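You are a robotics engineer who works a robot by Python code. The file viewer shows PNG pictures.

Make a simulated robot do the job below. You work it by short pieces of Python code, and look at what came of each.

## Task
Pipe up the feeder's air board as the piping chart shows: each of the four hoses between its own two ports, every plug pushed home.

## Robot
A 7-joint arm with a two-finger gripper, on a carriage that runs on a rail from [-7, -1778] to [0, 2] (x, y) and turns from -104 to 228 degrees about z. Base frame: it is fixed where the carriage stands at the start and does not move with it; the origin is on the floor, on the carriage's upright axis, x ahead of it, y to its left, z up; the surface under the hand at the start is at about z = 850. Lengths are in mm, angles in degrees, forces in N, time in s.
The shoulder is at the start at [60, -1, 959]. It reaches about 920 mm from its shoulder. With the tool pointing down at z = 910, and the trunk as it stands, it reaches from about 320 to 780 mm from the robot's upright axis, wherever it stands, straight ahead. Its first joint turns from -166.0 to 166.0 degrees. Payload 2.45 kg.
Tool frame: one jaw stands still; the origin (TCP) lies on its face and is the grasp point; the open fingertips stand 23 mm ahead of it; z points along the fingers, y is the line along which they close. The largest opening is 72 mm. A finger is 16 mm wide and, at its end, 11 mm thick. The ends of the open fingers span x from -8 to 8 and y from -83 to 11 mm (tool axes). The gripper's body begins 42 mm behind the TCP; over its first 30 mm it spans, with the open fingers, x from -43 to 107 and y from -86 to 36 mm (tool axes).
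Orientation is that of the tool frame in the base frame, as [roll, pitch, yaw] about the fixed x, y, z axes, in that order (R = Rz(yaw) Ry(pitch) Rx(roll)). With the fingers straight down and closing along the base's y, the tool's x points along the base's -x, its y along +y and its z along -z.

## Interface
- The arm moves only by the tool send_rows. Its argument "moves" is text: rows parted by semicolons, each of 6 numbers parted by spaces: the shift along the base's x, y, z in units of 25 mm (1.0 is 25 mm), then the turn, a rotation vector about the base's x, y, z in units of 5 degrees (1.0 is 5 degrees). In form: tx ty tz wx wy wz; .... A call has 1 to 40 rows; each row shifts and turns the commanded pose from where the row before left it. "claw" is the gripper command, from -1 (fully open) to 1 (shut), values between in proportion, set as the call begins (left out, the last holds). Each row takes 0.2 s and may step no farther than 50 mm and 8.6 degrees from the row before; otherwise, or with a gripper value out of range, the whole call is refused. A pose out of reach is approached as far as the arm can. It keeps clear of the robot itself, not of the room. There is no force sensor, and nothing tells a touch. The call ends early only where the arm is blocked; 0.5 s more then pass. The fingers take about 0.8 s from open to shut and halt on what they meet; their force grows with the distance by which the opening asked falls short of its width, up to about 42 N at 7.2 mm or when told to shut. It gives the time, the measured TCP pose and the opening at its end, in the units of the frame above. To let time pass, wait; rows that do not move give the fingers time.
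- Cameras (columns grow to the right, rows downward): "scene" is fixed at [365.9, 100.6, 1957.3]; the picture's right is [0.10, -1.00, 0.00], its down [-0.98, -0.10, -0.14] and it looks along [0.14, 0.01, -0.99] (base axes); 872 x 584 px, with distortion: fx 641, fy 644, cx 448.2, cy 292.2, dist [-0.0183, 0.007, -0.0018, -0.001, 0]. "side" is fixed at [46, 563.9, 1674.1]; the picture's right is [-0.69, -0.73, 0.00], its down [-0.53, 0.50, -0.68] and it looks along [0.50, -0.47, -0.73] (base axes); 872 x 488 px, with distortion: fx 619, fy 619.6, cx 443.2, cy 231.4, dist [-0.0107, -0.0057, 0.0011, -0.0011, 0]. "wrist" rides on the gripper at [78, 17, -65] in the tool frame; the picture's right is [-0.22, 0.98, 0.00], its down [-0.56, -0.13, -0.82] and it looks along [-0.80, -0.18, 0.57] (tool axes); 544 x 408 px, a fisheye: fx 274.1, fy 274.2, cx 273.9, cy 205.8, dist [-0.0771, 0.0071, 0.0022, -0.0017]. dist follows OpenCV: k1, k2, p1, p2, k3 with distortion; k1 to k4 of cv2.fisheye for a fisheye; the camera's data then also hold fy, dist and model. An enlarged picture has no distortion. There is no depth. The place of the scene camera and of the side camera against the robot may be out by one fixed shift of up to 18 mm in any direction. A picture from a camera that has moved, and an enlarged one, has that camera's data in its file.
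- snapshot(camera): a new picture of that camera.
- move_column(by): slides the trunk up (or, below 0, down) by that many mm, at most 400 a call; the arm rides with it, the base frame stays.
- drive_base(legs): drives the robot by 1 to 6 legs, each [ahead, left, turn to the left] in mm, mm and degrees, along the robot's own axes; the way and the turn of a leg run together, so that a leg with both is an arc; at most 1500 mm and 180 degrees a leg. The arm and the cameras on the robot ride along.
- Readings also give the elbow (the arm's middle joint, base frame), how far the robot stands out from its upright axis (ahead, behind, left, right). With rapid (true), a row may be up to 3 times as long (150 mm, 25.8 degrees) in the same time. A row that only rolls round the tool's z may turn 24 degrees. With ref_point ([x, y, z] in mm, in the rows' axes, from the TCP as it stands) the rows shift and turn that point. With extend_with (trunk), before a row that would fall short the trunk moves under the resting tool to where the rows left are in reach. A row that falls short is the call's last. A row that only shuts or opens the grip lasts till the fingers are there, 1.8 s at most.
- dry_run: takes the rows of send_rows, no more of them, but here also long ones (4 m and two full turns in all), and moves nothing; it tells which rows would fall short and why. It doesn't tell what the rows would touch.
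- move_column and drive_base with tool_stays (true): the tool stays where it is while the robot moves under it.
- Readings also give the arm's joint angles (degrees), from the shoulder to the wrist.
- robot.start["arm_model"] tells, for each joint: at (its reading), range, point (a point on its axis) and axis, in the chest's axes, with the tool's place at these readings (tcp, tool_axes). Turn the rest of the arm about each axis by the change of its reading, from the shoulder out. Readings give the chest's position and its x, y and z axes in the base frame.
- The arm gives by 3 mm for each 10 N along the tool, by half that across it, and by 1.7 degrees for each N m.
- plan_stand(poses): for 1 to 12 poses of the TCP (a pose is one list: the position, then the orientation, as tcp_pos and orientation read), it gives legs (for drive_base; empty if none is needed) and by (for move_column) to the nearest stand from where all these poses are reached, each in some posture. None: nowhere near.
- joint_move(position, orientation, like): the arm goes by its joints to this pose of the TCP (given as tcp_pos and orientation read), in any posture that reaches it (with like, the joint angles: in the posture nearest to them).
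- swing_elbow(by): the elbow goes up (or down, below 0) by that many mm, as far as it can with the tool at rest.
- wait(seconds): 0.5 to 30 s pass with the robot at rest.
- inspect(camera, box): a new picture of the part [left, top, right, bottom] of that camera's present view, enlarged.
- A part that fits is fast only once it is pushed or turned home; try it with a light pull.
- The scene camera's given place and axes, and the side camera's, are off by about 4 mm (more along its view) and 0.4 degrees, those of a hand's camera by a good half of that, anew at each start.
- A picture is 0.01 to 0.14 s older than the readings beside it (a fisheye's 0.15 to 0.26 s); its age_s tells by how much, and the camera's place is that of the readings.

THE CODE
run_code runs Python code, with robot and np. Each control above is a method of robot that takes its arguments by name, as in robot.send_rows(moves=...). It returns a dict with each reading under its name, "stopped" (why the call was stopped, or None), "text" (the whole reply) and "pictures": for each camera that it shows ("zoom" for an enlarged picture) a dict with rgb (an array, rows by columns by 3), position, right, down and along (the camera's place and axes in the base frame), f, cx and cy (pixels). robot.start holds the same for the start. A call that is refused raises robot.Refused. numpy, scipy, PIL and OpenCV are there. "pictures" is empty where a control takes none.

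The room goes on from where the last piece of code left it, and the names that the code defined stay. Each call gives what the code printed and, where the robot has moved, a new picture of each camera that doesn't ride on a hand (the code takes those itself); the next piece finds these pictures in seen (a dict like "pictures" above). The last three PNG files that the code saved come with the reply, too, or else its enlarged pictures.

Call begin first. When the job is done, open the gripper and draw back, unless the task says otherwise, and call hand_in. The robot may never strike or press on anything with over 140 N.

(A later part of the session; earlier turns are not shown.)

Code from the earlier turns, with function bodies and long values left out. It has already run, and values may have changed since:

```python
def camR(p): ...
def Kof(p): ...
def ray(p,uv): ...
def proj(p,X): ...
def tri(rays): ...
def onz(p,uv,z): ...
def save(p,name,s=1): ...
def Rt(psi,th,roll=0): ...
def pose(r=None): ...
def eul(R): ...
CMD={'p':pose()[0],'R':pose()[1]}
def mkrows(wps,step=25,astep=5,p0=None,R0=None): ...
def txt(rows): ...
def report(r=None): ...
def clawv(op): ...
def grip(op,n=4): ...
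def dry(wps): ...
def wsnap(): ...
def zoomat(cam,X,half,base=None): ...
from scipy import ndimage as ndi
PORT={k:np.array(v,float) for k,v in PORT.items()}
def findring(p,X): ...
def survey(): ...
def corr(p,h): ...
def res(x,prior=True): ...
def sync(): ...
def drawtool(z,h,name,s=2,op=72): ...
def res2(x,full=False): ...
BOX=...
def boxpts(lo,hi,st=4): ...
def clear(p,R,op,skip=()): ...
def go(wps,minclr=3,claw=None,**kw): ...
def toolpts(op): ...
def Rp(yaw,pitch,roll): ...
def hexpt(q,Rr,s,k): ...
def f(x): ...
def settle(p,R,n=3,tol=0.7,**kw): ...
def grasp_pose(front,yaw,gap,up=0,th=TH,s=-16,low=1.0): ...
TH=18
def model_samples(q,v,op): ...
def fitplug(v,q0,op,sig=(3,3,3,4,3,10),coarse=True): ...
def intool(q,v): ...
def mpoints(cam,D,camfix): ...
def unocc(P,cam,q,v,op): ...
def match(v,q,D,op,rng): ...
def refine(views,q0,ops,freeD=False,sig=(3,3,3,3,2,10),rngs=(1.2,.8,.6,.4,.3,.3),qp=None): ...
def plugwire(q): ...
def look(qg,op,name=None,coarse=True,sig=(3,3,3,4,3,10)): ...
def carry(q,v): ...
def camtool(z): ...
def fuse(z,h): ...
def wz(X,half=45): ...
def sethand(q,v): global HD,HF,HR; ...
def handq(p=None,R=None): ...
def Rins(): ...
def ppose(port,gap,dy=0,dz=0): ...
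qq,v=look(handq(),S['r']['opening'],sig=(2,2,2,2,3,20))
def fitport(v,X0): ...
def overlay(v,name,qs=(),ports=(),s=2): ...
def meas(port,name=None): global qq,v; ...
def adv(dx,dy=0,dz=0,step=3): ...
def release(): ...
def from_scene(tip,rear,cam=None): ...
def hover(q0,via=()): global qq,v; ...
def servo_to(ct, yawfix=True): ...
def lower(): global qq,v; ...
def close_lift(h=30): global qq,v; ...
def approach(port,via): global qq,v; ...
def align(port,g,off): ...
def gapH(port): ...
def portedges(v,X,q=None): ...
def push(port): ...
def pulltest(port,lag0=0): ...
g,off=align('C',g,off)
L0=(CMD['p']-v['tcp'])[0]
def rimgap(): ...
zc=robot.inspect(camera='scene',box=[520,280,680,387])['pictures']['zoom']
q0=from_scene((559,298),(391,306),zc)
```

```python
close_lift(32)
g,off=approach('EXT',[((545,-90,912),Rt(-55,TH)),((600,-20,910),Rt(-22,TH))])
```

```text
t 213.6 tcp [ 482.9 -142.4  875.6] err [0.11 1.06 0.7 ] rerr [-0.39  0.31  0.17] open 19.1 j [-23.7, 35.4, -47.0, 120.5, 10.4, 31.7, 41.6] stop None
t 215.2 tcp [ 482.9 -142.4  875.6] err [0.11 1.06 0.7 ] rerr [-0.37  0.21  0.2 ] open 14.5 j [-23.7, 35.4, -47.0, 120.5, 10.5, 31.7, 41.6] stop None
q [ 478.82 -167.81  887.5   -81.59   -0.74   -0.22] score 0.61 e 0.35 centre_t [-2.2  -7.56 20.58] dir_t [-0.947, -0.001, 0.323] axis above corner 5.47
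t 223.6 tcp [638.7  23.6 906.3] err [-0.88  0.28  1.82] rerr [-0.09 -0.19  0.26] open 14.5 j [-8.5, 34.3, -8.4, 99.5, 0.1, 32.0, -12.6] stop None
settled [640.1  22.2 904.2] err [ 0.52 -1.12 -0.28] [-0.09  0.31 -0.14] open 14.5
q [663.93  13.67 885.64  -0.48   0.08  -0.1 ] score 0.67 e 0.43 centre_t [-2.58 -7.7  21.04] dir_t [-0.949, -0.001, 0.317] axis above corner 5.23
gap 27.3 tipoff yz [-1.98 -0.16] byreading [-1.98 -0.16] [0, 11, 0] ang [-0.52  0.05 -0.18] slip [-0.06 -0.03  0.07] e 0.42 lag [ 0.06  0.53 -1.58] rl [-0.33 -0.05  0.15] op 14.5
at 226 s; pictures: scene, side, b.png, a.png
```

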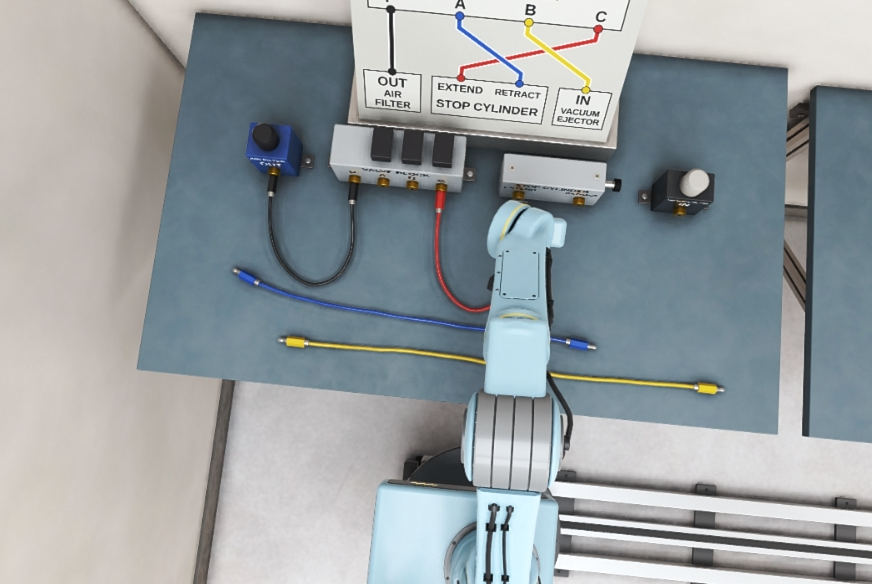

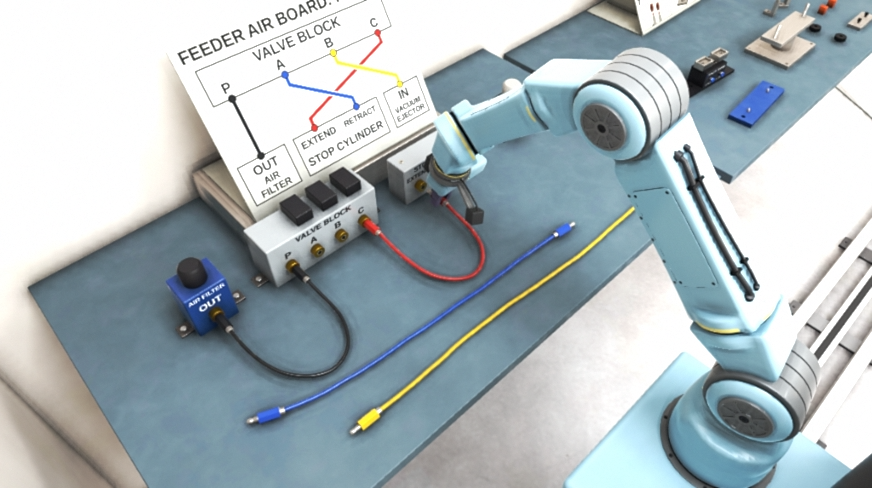

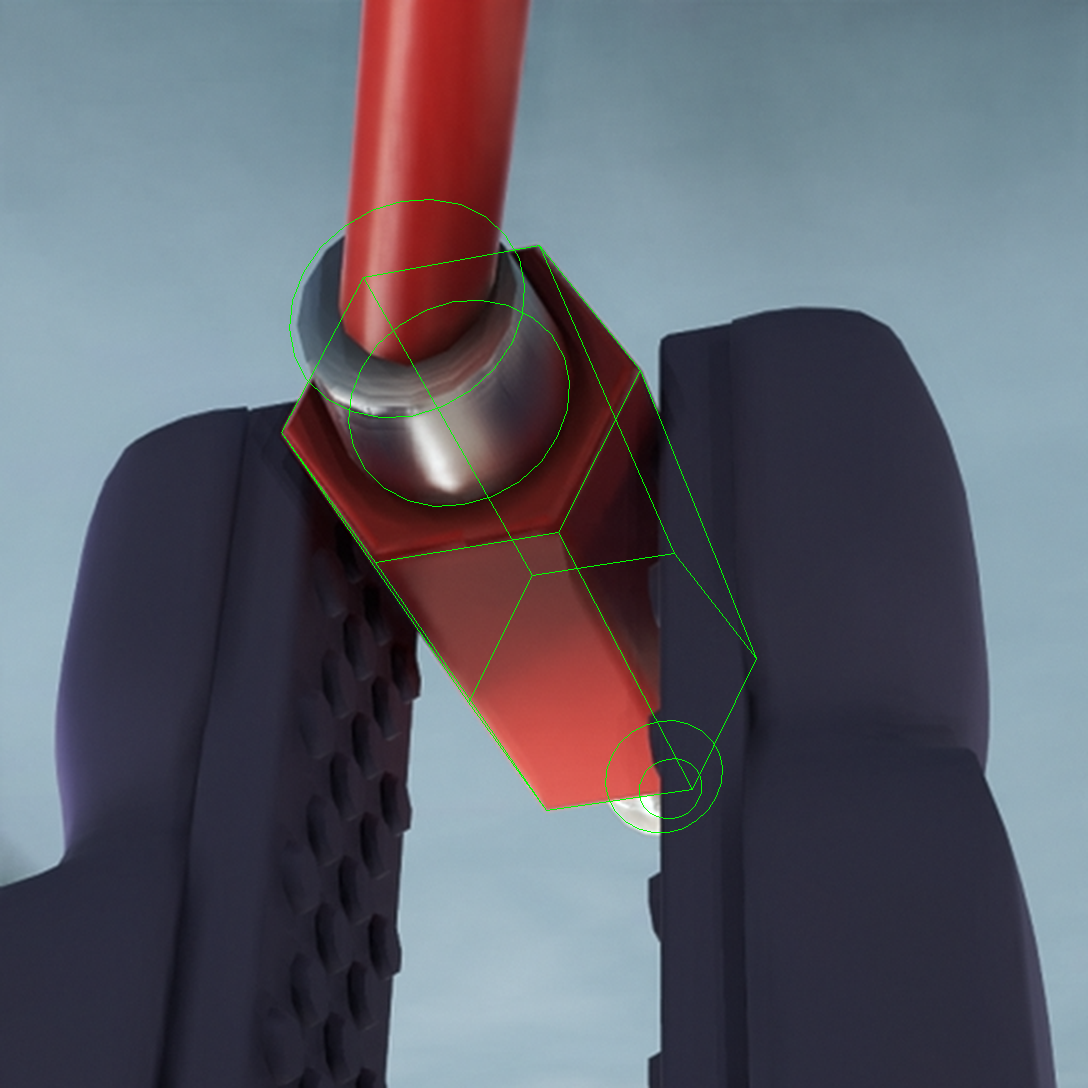

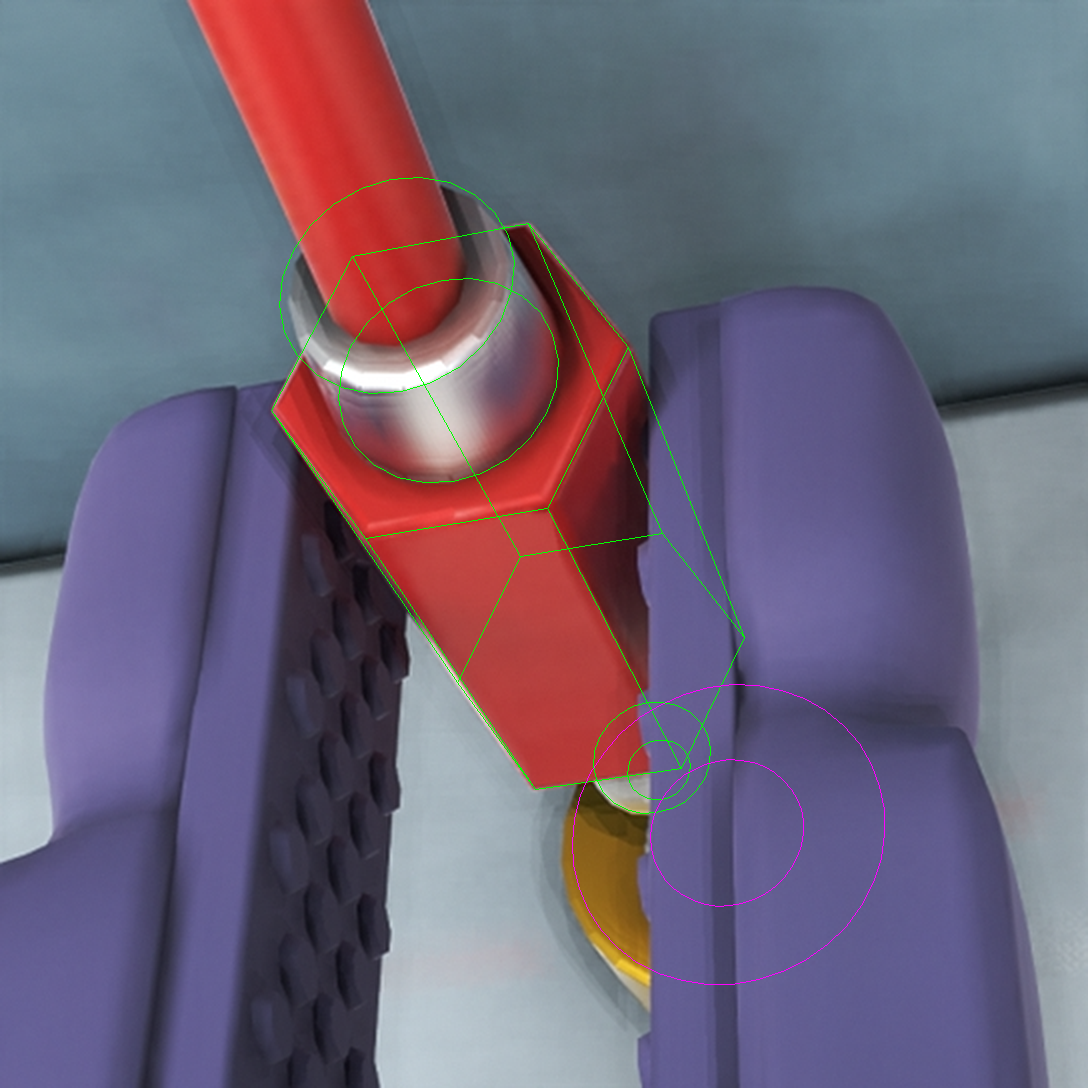

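```python
def insert(port,g,off):
    global L0
    g,off=align(port,g,off); L0=(CMD['p']-v['tcp'])[0]; push(port); r1=rimgap()
    lag=(CMD['p']-v['tcp'])[0]
    if lag-L0<6: adv(1.5); meas(port,'b.png')
    print('rim',r1,rimgap()); pulltest(port,L0); print('rim after pull',rimgap())
insert('EXT',g,np.array([0,-1.5,-.1]))
```

```text
gap 21.7 tipoff yz [-0.34  0.03] byreading [-0.04 -1.16] [4, 7, 6] ang [-0.54  0.02 -0.21] slip [-0.01 -0.    0.01] e 0.40 lag [ 0.69 -0.16 -0.47] rl [-0.33 -0.02  0.08] op 14.5
gap 18.1 tipoff yz [ 0.6  -0.99] byreading [ 0.41 -0.86] [15, 7, 5] ang [-0.72  0.02 -0.25] slip [-0.07 -0.12  0.1 ] e 0.43 lag [ 0.36 -0.51 -0.88] rl [-0.3  -0.    0.04] op 14.5
gap 18.5 tipoff yz [-0.13  0.56] byreading [-0.89 -0.03] [4, 5, 5] ang [-0.51  0.07 -0.21] slip [-0.   -0.01  0.01] e 0.42 lag [ 0.99  0.47 -0.77] rl [-0.3  -0.04  0.11] op 14.5
gap 14.5 tipoff yz [-0.15 -0.19] byreading [-0.79 -1.17] [9, 3, 0] ang [-0.72  0.08 -0.55] slip [ 0.12 -0.06 -0.15] e 0.43 lag [0.8  0.25 0.48] rl [-0.29 -0.04  0.06] op 14.5
   gapH 14.3 lag 0.8
gap 10.9 tipoff yz [ 0.02 -0.74] byreading [ 0.02 -0.74] [4, 4, 0] ang [-0.67  0.08 -0.89] slip [ 0.16 -0.09 -0.16] e 0.41 lag [ 1.15 -0.56  0.02] rl [-0.28  0.01  0.16] op 14.5
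   gapH 10.7 lag 1.1
gap 7.0 tipoff yz [-0.34 -0.18] byreading [-0.34 -0.18] [0, 0, 9] ang [-0.93  0.11 -0.73] slip [ 0.2  -0.12 -0.21] e 0.43 lag [ 1.26 -0.38 -0.47] rl [-0.36 -0.03  0.02] op 14.5
   gapH 6.8 lag 1.3
gap 5.5 tipoff yz [-0.65  0.1 ] byreading [-0.45  0.44] [0, 0, 15] ang [-1.09 -0.2  -0.5 ] slip [ 0.2  -0.07 -0.24] e 0.41 lag [ 3.56 -0.39 -1.29] rl [-0.38  0.32 -0.22] op 14.5
   gapH 5.2 lag 3.6
gap 4.7 tipoff yz [-0.57  0.15] byreading [-0.73  0.18] [0, 0, 12] ang [-1.09 -0.35  0.04] slip [ 0.36 -0.02 -0.38] e 0.40 lag [ 4.53 -0.02 -1.02] rl [-0.33  0.4  -0.15] op 14.5
   gapH 4.2 lag 4.5
gap 1.3 tipoff yz [0.01 0.28] byreading [0.01 0.28] [0, 0, 9] ang [-1.08 -0.21 -0.05] slip [ 0.24 -0.07 -0.25] e 0.39 lag [ 3.3  -0.84 -1.11] rl [-0.37  0.3  -0.18] op 14.5
   gapH 1.0 lag 3.3
gap 1.0 tipoff yz [-0.35  0.2 ] byreading [-0.35  0.2 ] 0 ang [-0.94 -0.47 -0.15] slip [ 0.23 -0.07 -0.23] e 0.40 lag [ 4.98 -0.36 -1.2 ] rl [-0.29  0.47 -0.02] op 14.5
   gapH 0.7 lag 5.0
gap 0.8 tipoff yz [-1.06  0.09] byreading [-1.06  0.09] 0 ang [-0.85 -0.76 -0.12] slip [ 0.19 -0.03 -0.21] e 0.41 lag [ 6.71  0.4  -1.33] rl [-0.24  0.86 -0.06] op 14.5
   gapH 0.6 lag 6.7
gap -0.0 tipoff yz [-1.37  0.26] byreading [-1.37  0.26] 0 ang [-0.85 -0.78 -0.05] slip [ 0.21 -0.04 -0.19] e 0.40 lag [ 7.34  0.68 -1.57] rl [-0.18  0.92 -0.13] op 14.5
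rim [ 9.98 10.04  9.94] [ 9.96 10.02 10.46]
gap 0.6 tipoff yz [-0.64  0.63] byreading [-0.64  0.63] 0 ang [-0.46  0.41 -0.16] slip [ 0.21 -0.03 -0.2 ] e 0.40 lag [-0.46  0.2  -1.12] rl [-0.32 -0.28  0.25] op 14.5
   after pull gapH 0.3
rim after pull [10.16 10.2  10.76]
at 240 s; pictures: scene, side, a.png, b.png, c.png
```

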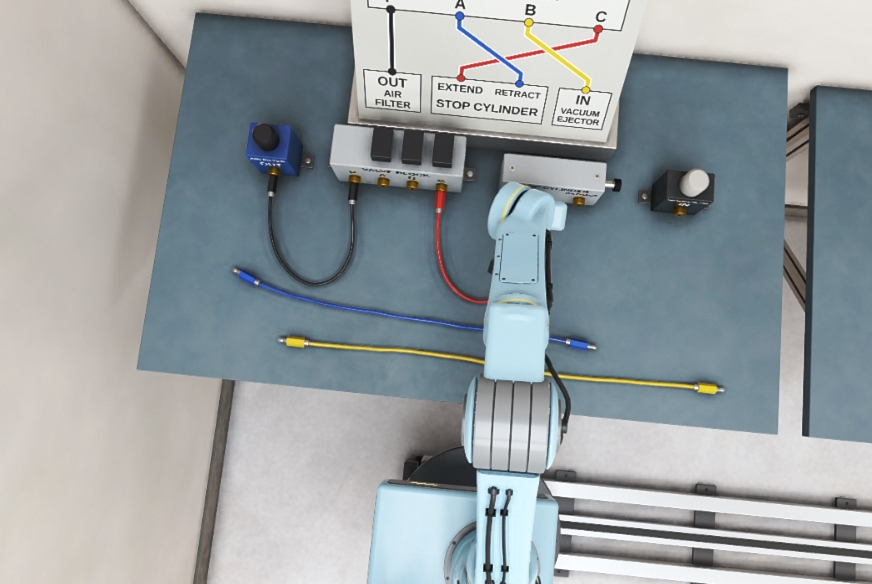

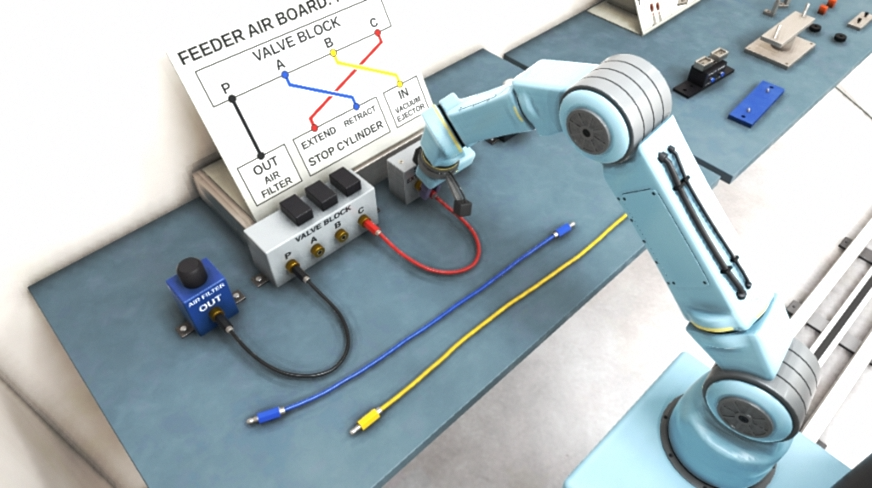

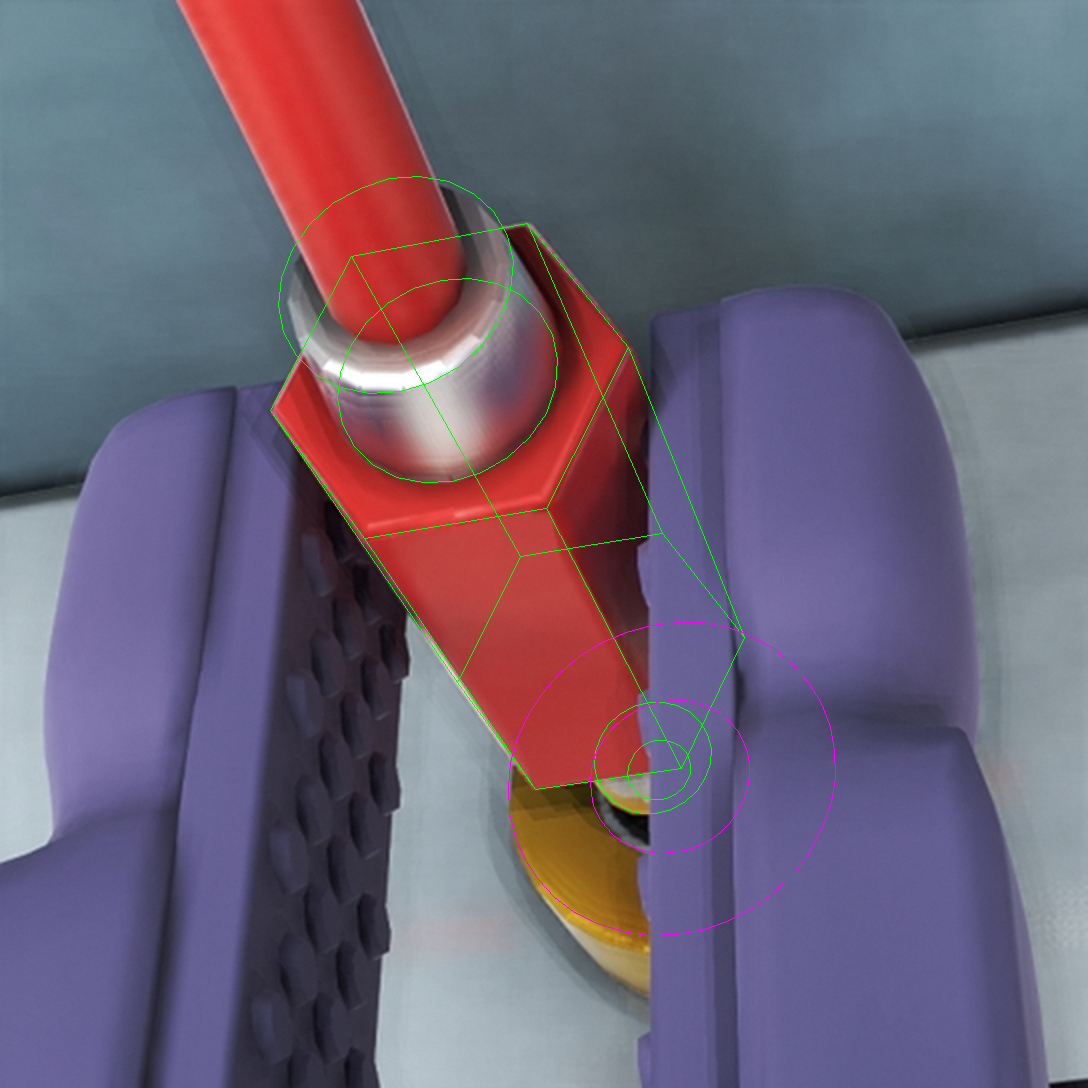

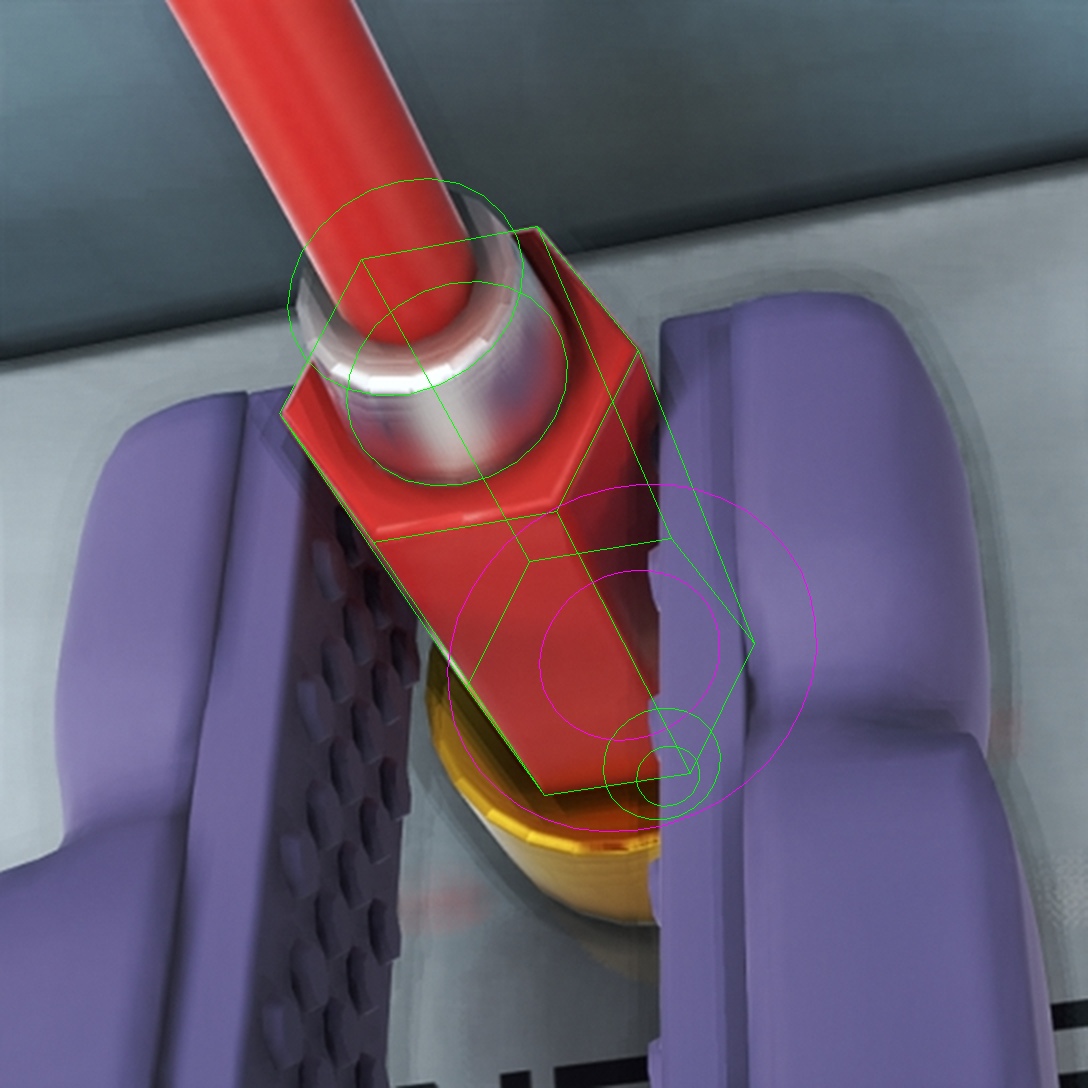

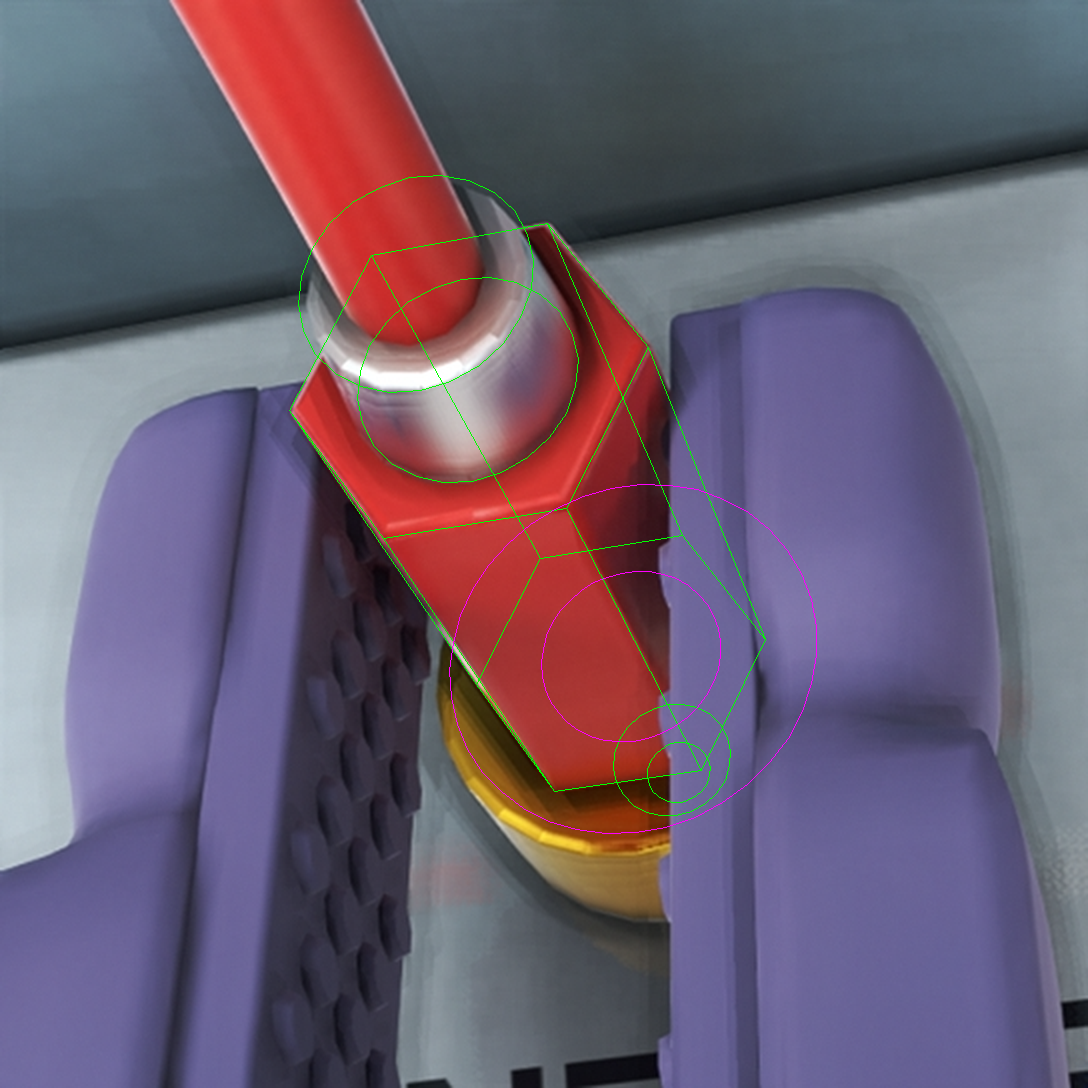

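```python
release()
q0=from_scene((416,367),(249,333),zc); print(q0)
hover(q0,[((580,-20,990),Rt(-25,TH)),((500,-90,990),Rt(-80,TH))])
lower()
save(zoomat('scene',(PORT['C']+PORT['EXT'])/2-[12,0,0],80),'c.png')
```

```text
t 241.6 tcp [666.8  23.6 904.8] err [-2.03  0.44  0.83] rerr [-0.22  0.09  0.13] open 28.3 j [-8.4, 37.9, -8.7, 92.3, -1.2, 36.9, -13.1] stop None
t 243.7 tcp [650.   27.2 952.5] err [-2.83  0.04 -1.47] rerr [-0.32 -0.01  0.1 ] open 28.3 j [-9.8, 32.3, -9.9, 93.3, -3.9, 42.4, -13.3] stop None
[ 454.88 -127.03  857.    -96.      0.      0.  ]
t 249.5 tcp [ 467.7 -108.   897.5] err [-1.51 -1.55  0.15] rerr [-0.31 -0.06  0.43] open 28.3 j [-29.4, 31.7, -47.4, 121.1, -1.9, 39.5, 65.7] stop None
q [ 454.69 -124.66  857.26  -96.67   -0.33   -1.21] score 0.55 e 0.41 centre_t [  9.34 -10.99  39.07] dir_t [-0.948, -0.018, 0.318] axis above corner -15.68
q [ 455.02 -123.94  857.15  -96.76   -0.35    0.64] score 0.55 e 0.42 centre_t [  0.31 -12.36  26.11] dir_t [-0.948, -0.002, 0.319] axis above corner -0.55
q [ 454.28 -124.06  856.26  -96.93   -0.4     0.12] score 0.55 e 0.36 centre_t [ -1.03 -10.63  21.11] dir_t [-0.95, 0.004, 0.311] axis above corner 4.55
t 253.0 tcp [ 467.4 -102.9  876.2] err [-2.   -0.33 -0.45] rerr [-0.16  0.11 -0.05] open 28.3 j [-28.2, 33.9, -45.4, 121.7, 1.2, 37.3, 66.8] stop None
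at 253 s; pictures: scene, side, a.png, c.png
```

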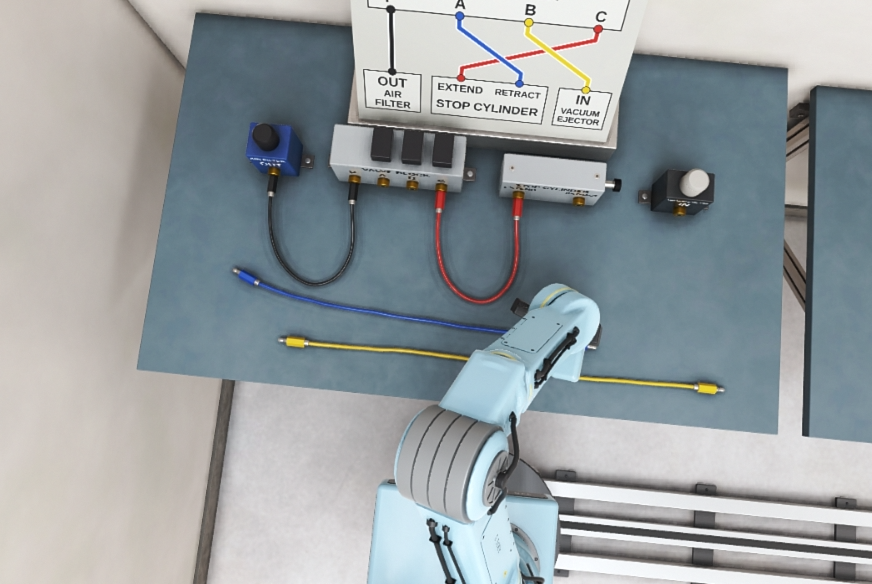

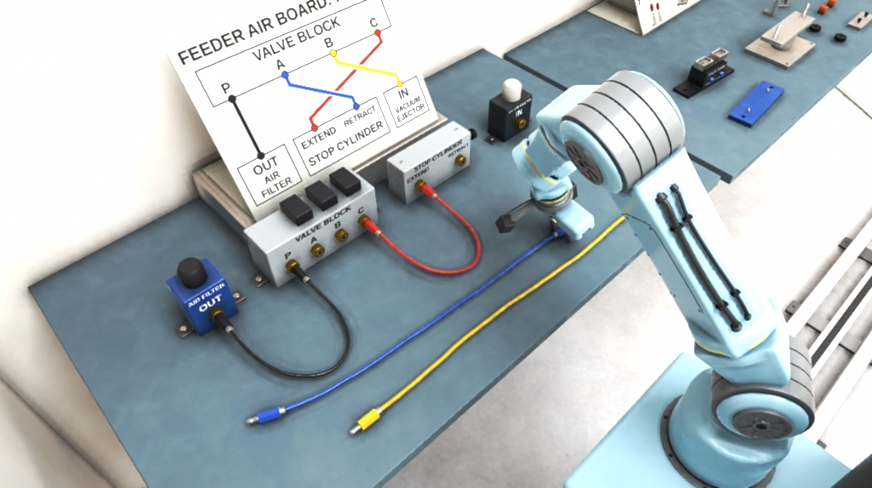

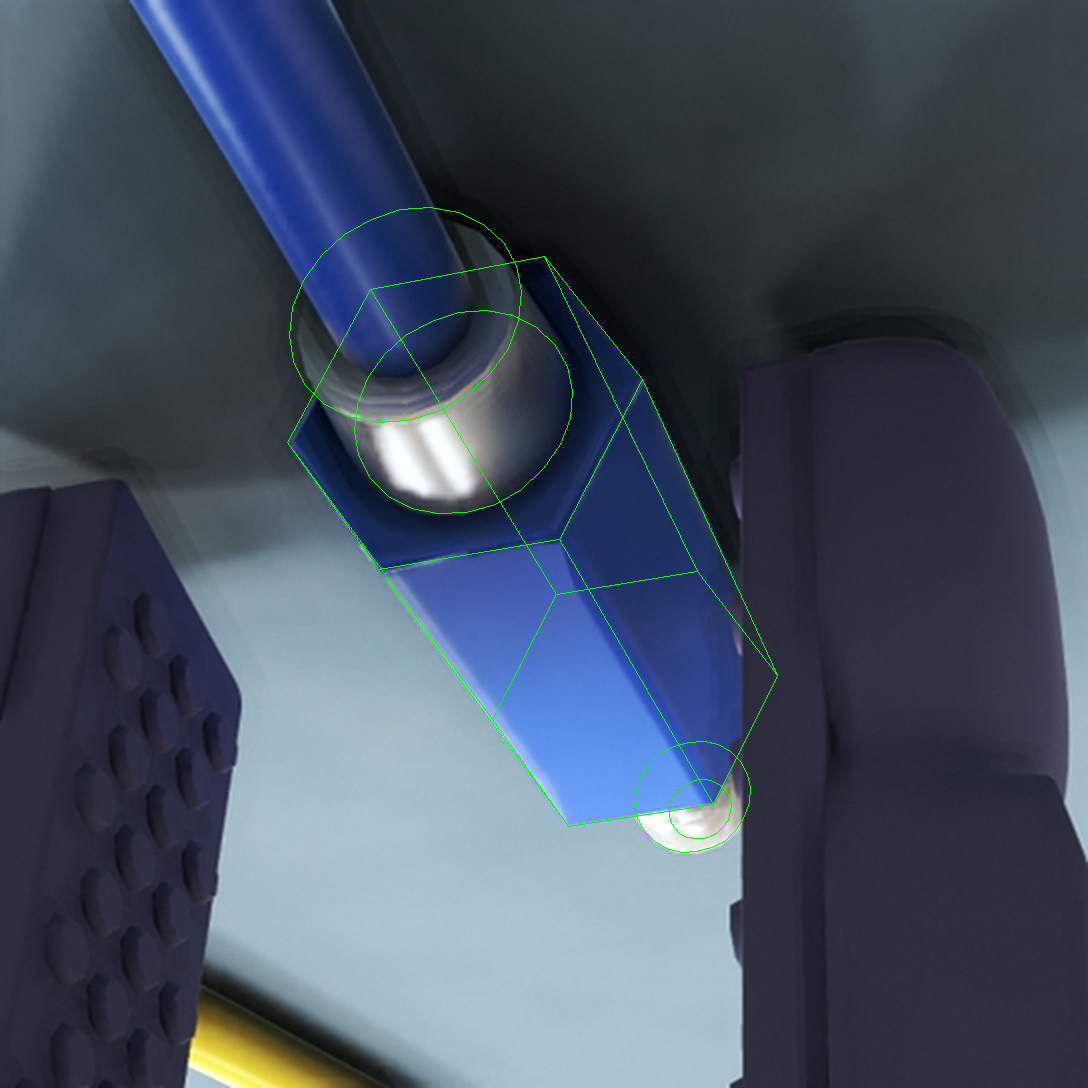

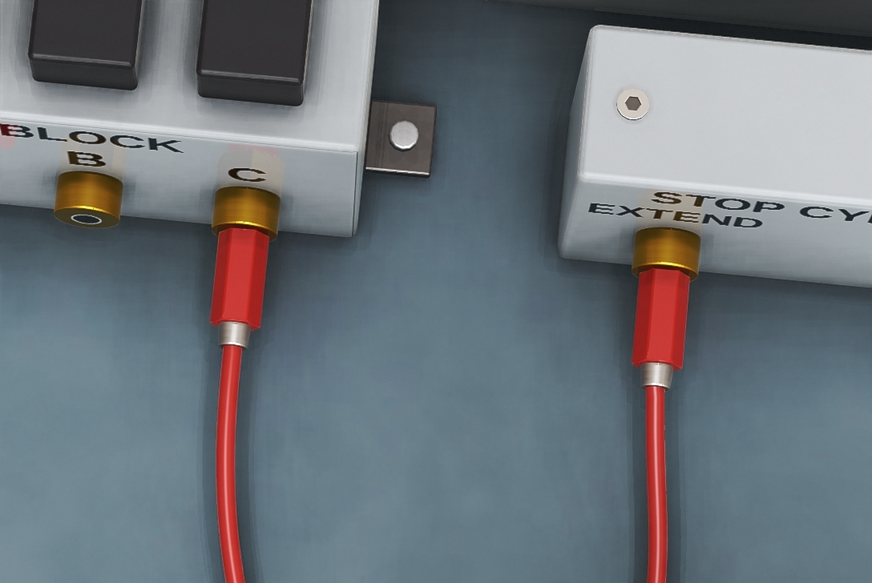

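```python
close_lift(8)
pz=CMD['p'][2]
go([((478,-200,pz),Rt(-88,TH)),((492,-328,pz),Rt(-84,TH))],step=10)
go([(CMD['p']-[0,0,7],CMD['R'])],step=4,minclr=-2); grip(28,4)
go([(CMD['p']+3*CMD['R'][:,1],CMD['R']),(CMD['p']+3*CMD['R'][:,1]+[0,0,110],CMD['R'])],step=15,minclr=-2)
zc=robot.inspect(camera='scene',box=[300,230,500,364])['pictures']['zoom']; save(zc,'b.png')
```

```text
t 254.2 tcp [ 466.6 -102.8  875.9] err [-0.8  -0.62  0.35] rerr [-0.16  0.11 -0.05] open 19.4 j [-28.2, 33.8, -45.4, 122.2, 1.3, 36.9, 66.8] stop None
t 255.8 tcp [ 466.6 -102.8  875.9] err [-0.8  -0.62  0.35] rerr [-0.16  0.11 -0.05] open 14.3 j [-28.2, 33.8, -45.4, 122.2, 1.4, 36.8, 66.8] stop None
q [ 456.   -124.86  864.65  -96.71   -0.34    0.51] score 0.48 e 0.39 centre_t [-1.85 -7.59 20.55] dir_t [-0.951, 0.008, 0.309] axis above corner 5.33
t 261.8 tcp [ 490.5 -329.4  885.1] err [-1.5  -1.4   1.55] rerr [-0.11  0.08  0.07] open 14.3 j [10.8, 37.9, -31.3, 103.9, 0.3, 35.7, 32.7] stop None
t 262.5 tcp [ 492.4 -329.2  877.3] err [ 0.4  -1.2   0.75] rerr [-0.11  0.08  0.07] open 14.3 j [11.0, 38.6, -30.9, 104.0, 0.9, 34.8, 33.0] stop None
t 263.7 tcp [ 492.2 -329.1  877.4] err [ 0.2  -1.1   0.85] rerr [-0.11  0.08 -0.03] open 28.4 j [11.0, 38.6, -30.9, 104.0, 0.9, 34.8, 33.0] stop None
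t 265.9 tcp [ 493.3 -328.   987.6] err [-1.68 -0.31  1.05] rerr [-0.11  0.08 -0.03] open 28.4 j [7.7, 30.1, -35.6, 96.7, -8.4, 52.9, 28.9] stop None
at 266 s; pictures: scene, side, b.png
```

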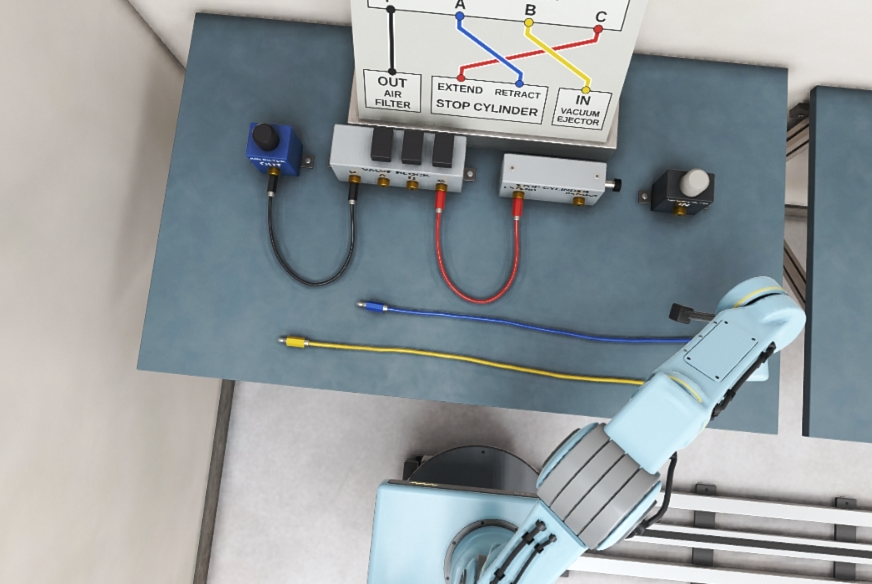

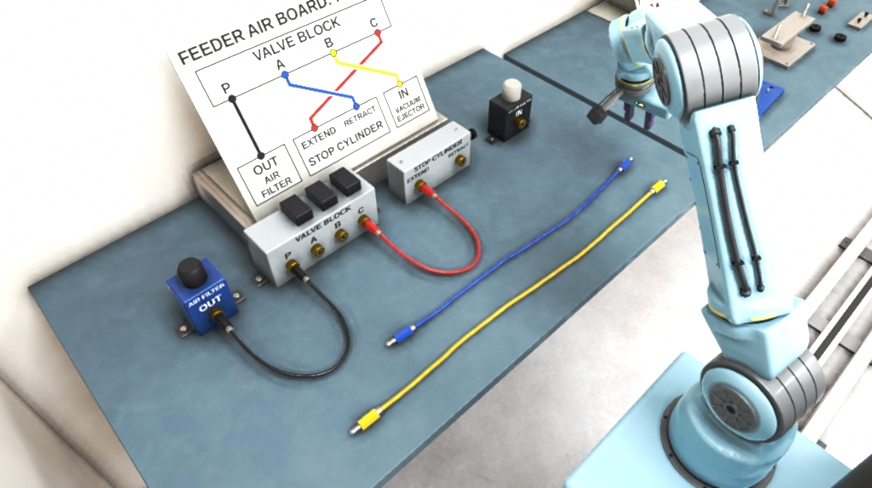

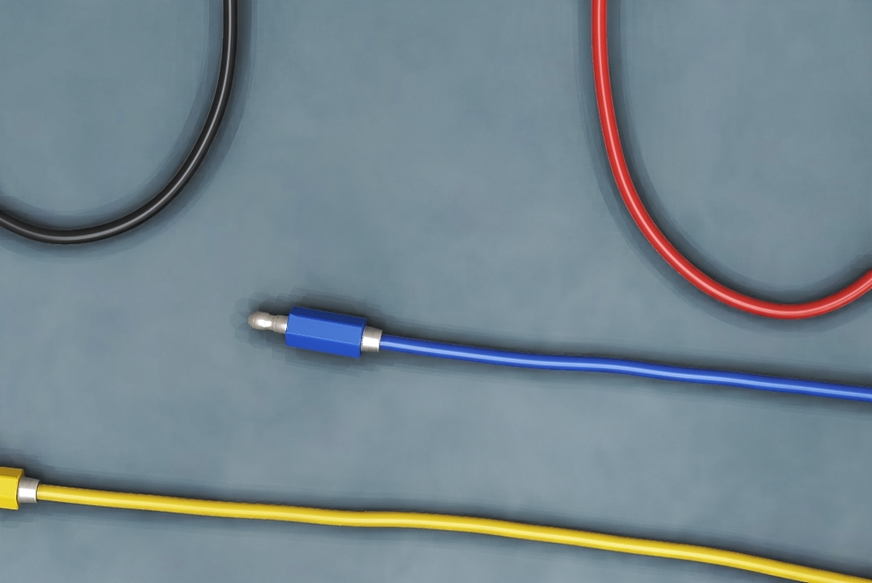

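```python
q0=from_scene((248,319),(380,342),zc); print(q0)
hover(q0,[((520,-100,1000),Rt(-20,TH)),((500,120,1000),Rt(55,TH))])
lower()
```

```text
[487.85 258.85 857.    85.64   0.     0.  ]
t 274.6 tcp [473.1 238.9 896.1] err [-1.02  1.03 -1.25] rerr [0.11 0.18 0.22] open 28.4 j [-5.6, 29.1, 24.1, 115.0, 0.2, 33.9, -75.9] stop None
q [489.75 257.35 857.43  85.5   -0.47  -0.57] score 0.56 e 0.41 centre_t [  7.11 -15.1   38.49] dir_t [-0.948, -0.007, 0.319] axis above corner -14.45
q [490.21 256.64 857.57  85.55  -0.48  -0.2 ] score 0.57 e 0.39 centre_t [  1.58 -12.11  27.62] dir_t [-0.947, 0.003, 0.322] axis above corner -2.37
q [489.23 257.   856.26  85.51  -0.56   0.09] score 0.59 e 0.38 centre_t [-2.18 -8.85 20.56] dir_t [-0.95, 0.002, 0.314] axis above corner 5.42
t 278.0 tcp [478.4 235.3 875.5] err [ 0.38  0.61 -0.38] rerr [ 0.13  0.09 -0.06] open 28.4 j [-6.0, 31.5, 23.1, 115.1, 0.0, 31.1, -75.1] stop None
at 278 s; pictures: scene, side, a.png
```

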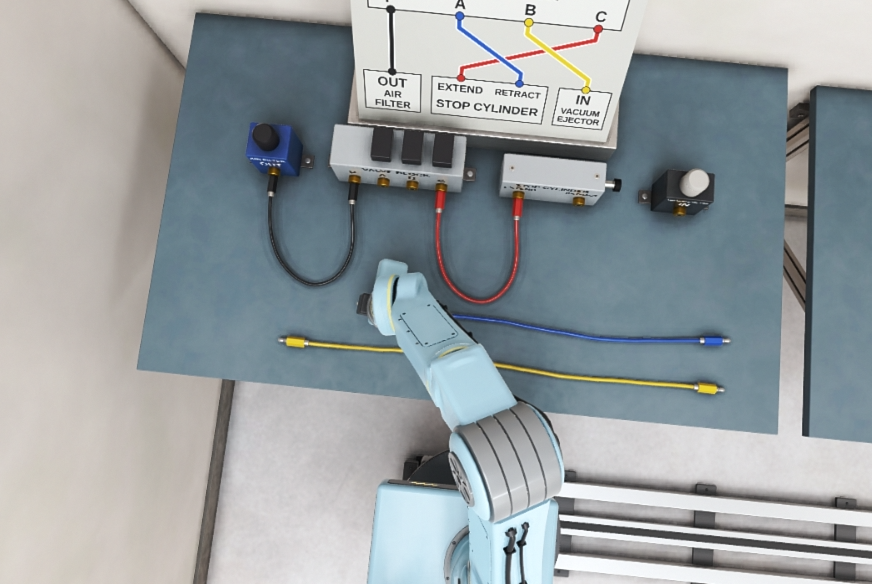

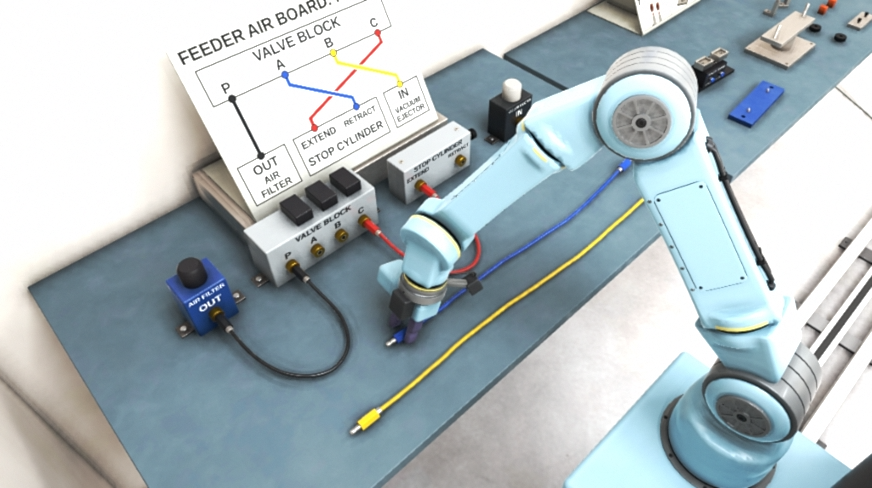

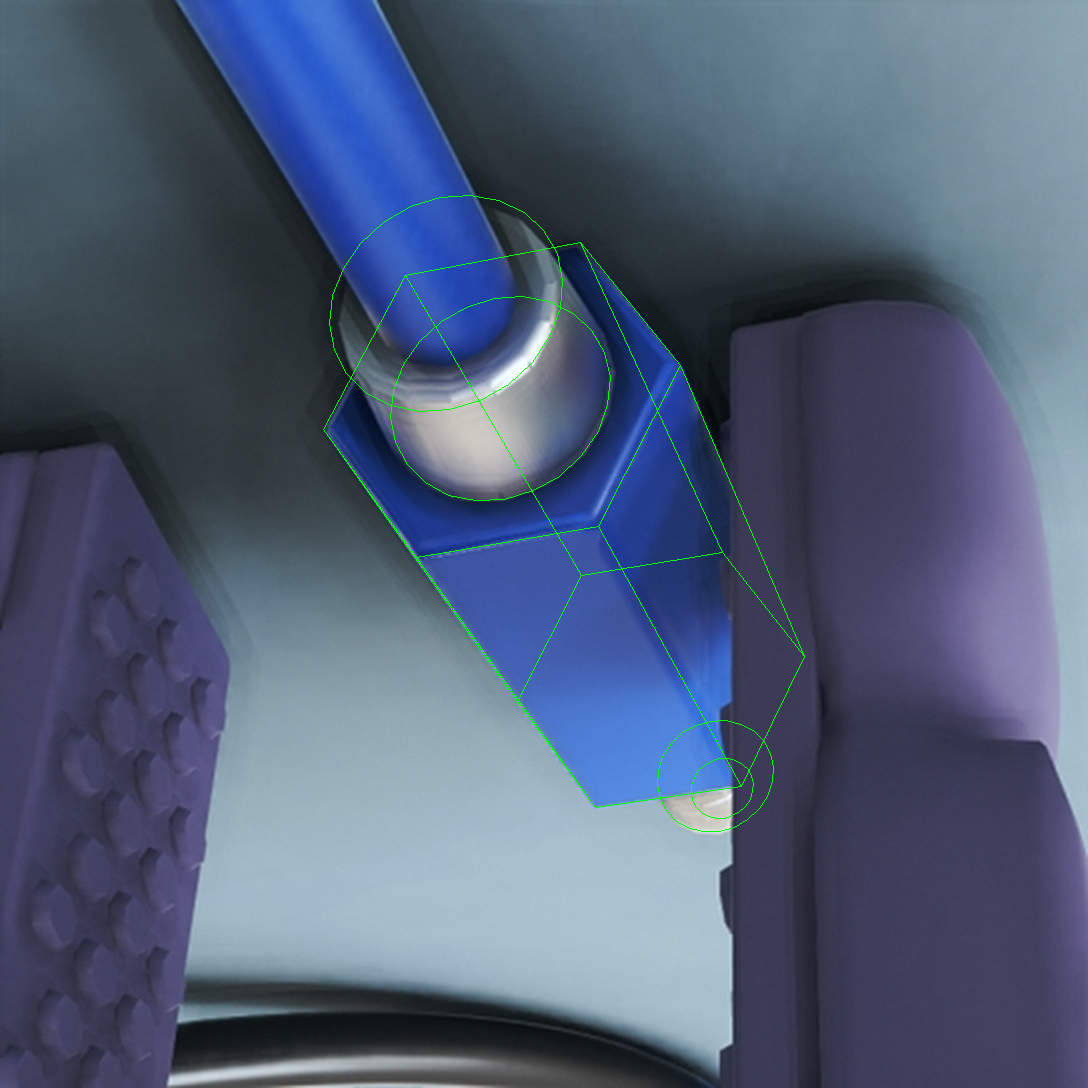

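```python
def addplug(k): BOX['g'+k]=(list(PORT[k]-[60,9,12]),list(PORT[k]+[0,9,8]))
for k in ('OUT','P','C','EXT'): addplug(k)
close_lift(40)
g,off=approach('A',[((535,250,922),Rt(55,TH)),((590,256,915),Rt(20,TH))])
```

```text
t 279.3 tcp [477.7 236.9 876.7] err [-0.63  1.45  1.05] rerr [ 0.13  0.09 -0.06] open 19.3 j [-6.2, 31.5, 23.0, 115.1, 0.0, 31.1, -75.0] stop None
t 280.9 tcp [477.7 236.9 876.8] err [-0.63  1.45  1.15] rerr [ 0.13  0.09 -0.06] open 14.2 j [-6.2, 31.5, 23.0, 115.1, 0.0, 31.1, -75.0] stop None
q [488.27 257.7  896.13  85.69  -0.8   -0.64] score 0.64 e 0.39 centre_t [-1.59 -7.59 20.68] dir_t [-0.948, 0.006, 0.317] axis above corner 5.13
t 289.8 tcp [643.8 256.9 906. ] err [2.51 0.62 0.88] rerr [-0.19 -0.41  0.32] open 14.2 j [-40.3, 43.6, -23.4, 84.1, 1.5, 44.0, 4.9] stop None
settled [640.1 255.2 904.6] err [-1.19 -1.08 -0.52] [ 0.38  0.08 -0.09] open 14.2
q [663.41 247.45 885.28   0.23   0.14  -0.36] score 0.66 e 0.42 centre_t [-2.16 -7.75 21.32] dir_t [-0.95, 0.012, 0.313] axis above corner 4.80
gap 28.8 tipoff yz [-0.48 -0.84] byreading [-1.06 -0.7 ] [0, 13, 0] ang [ 0.26  0.29 -0.27] slip [-0.11 -0.02  0.08] e 0.44 lag [-0.26  0.06 -0.11] rl [ 0.21 -0.2   0.06] op 14.2
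at 292 s; pictures: scene, side, b.png, a.png
```

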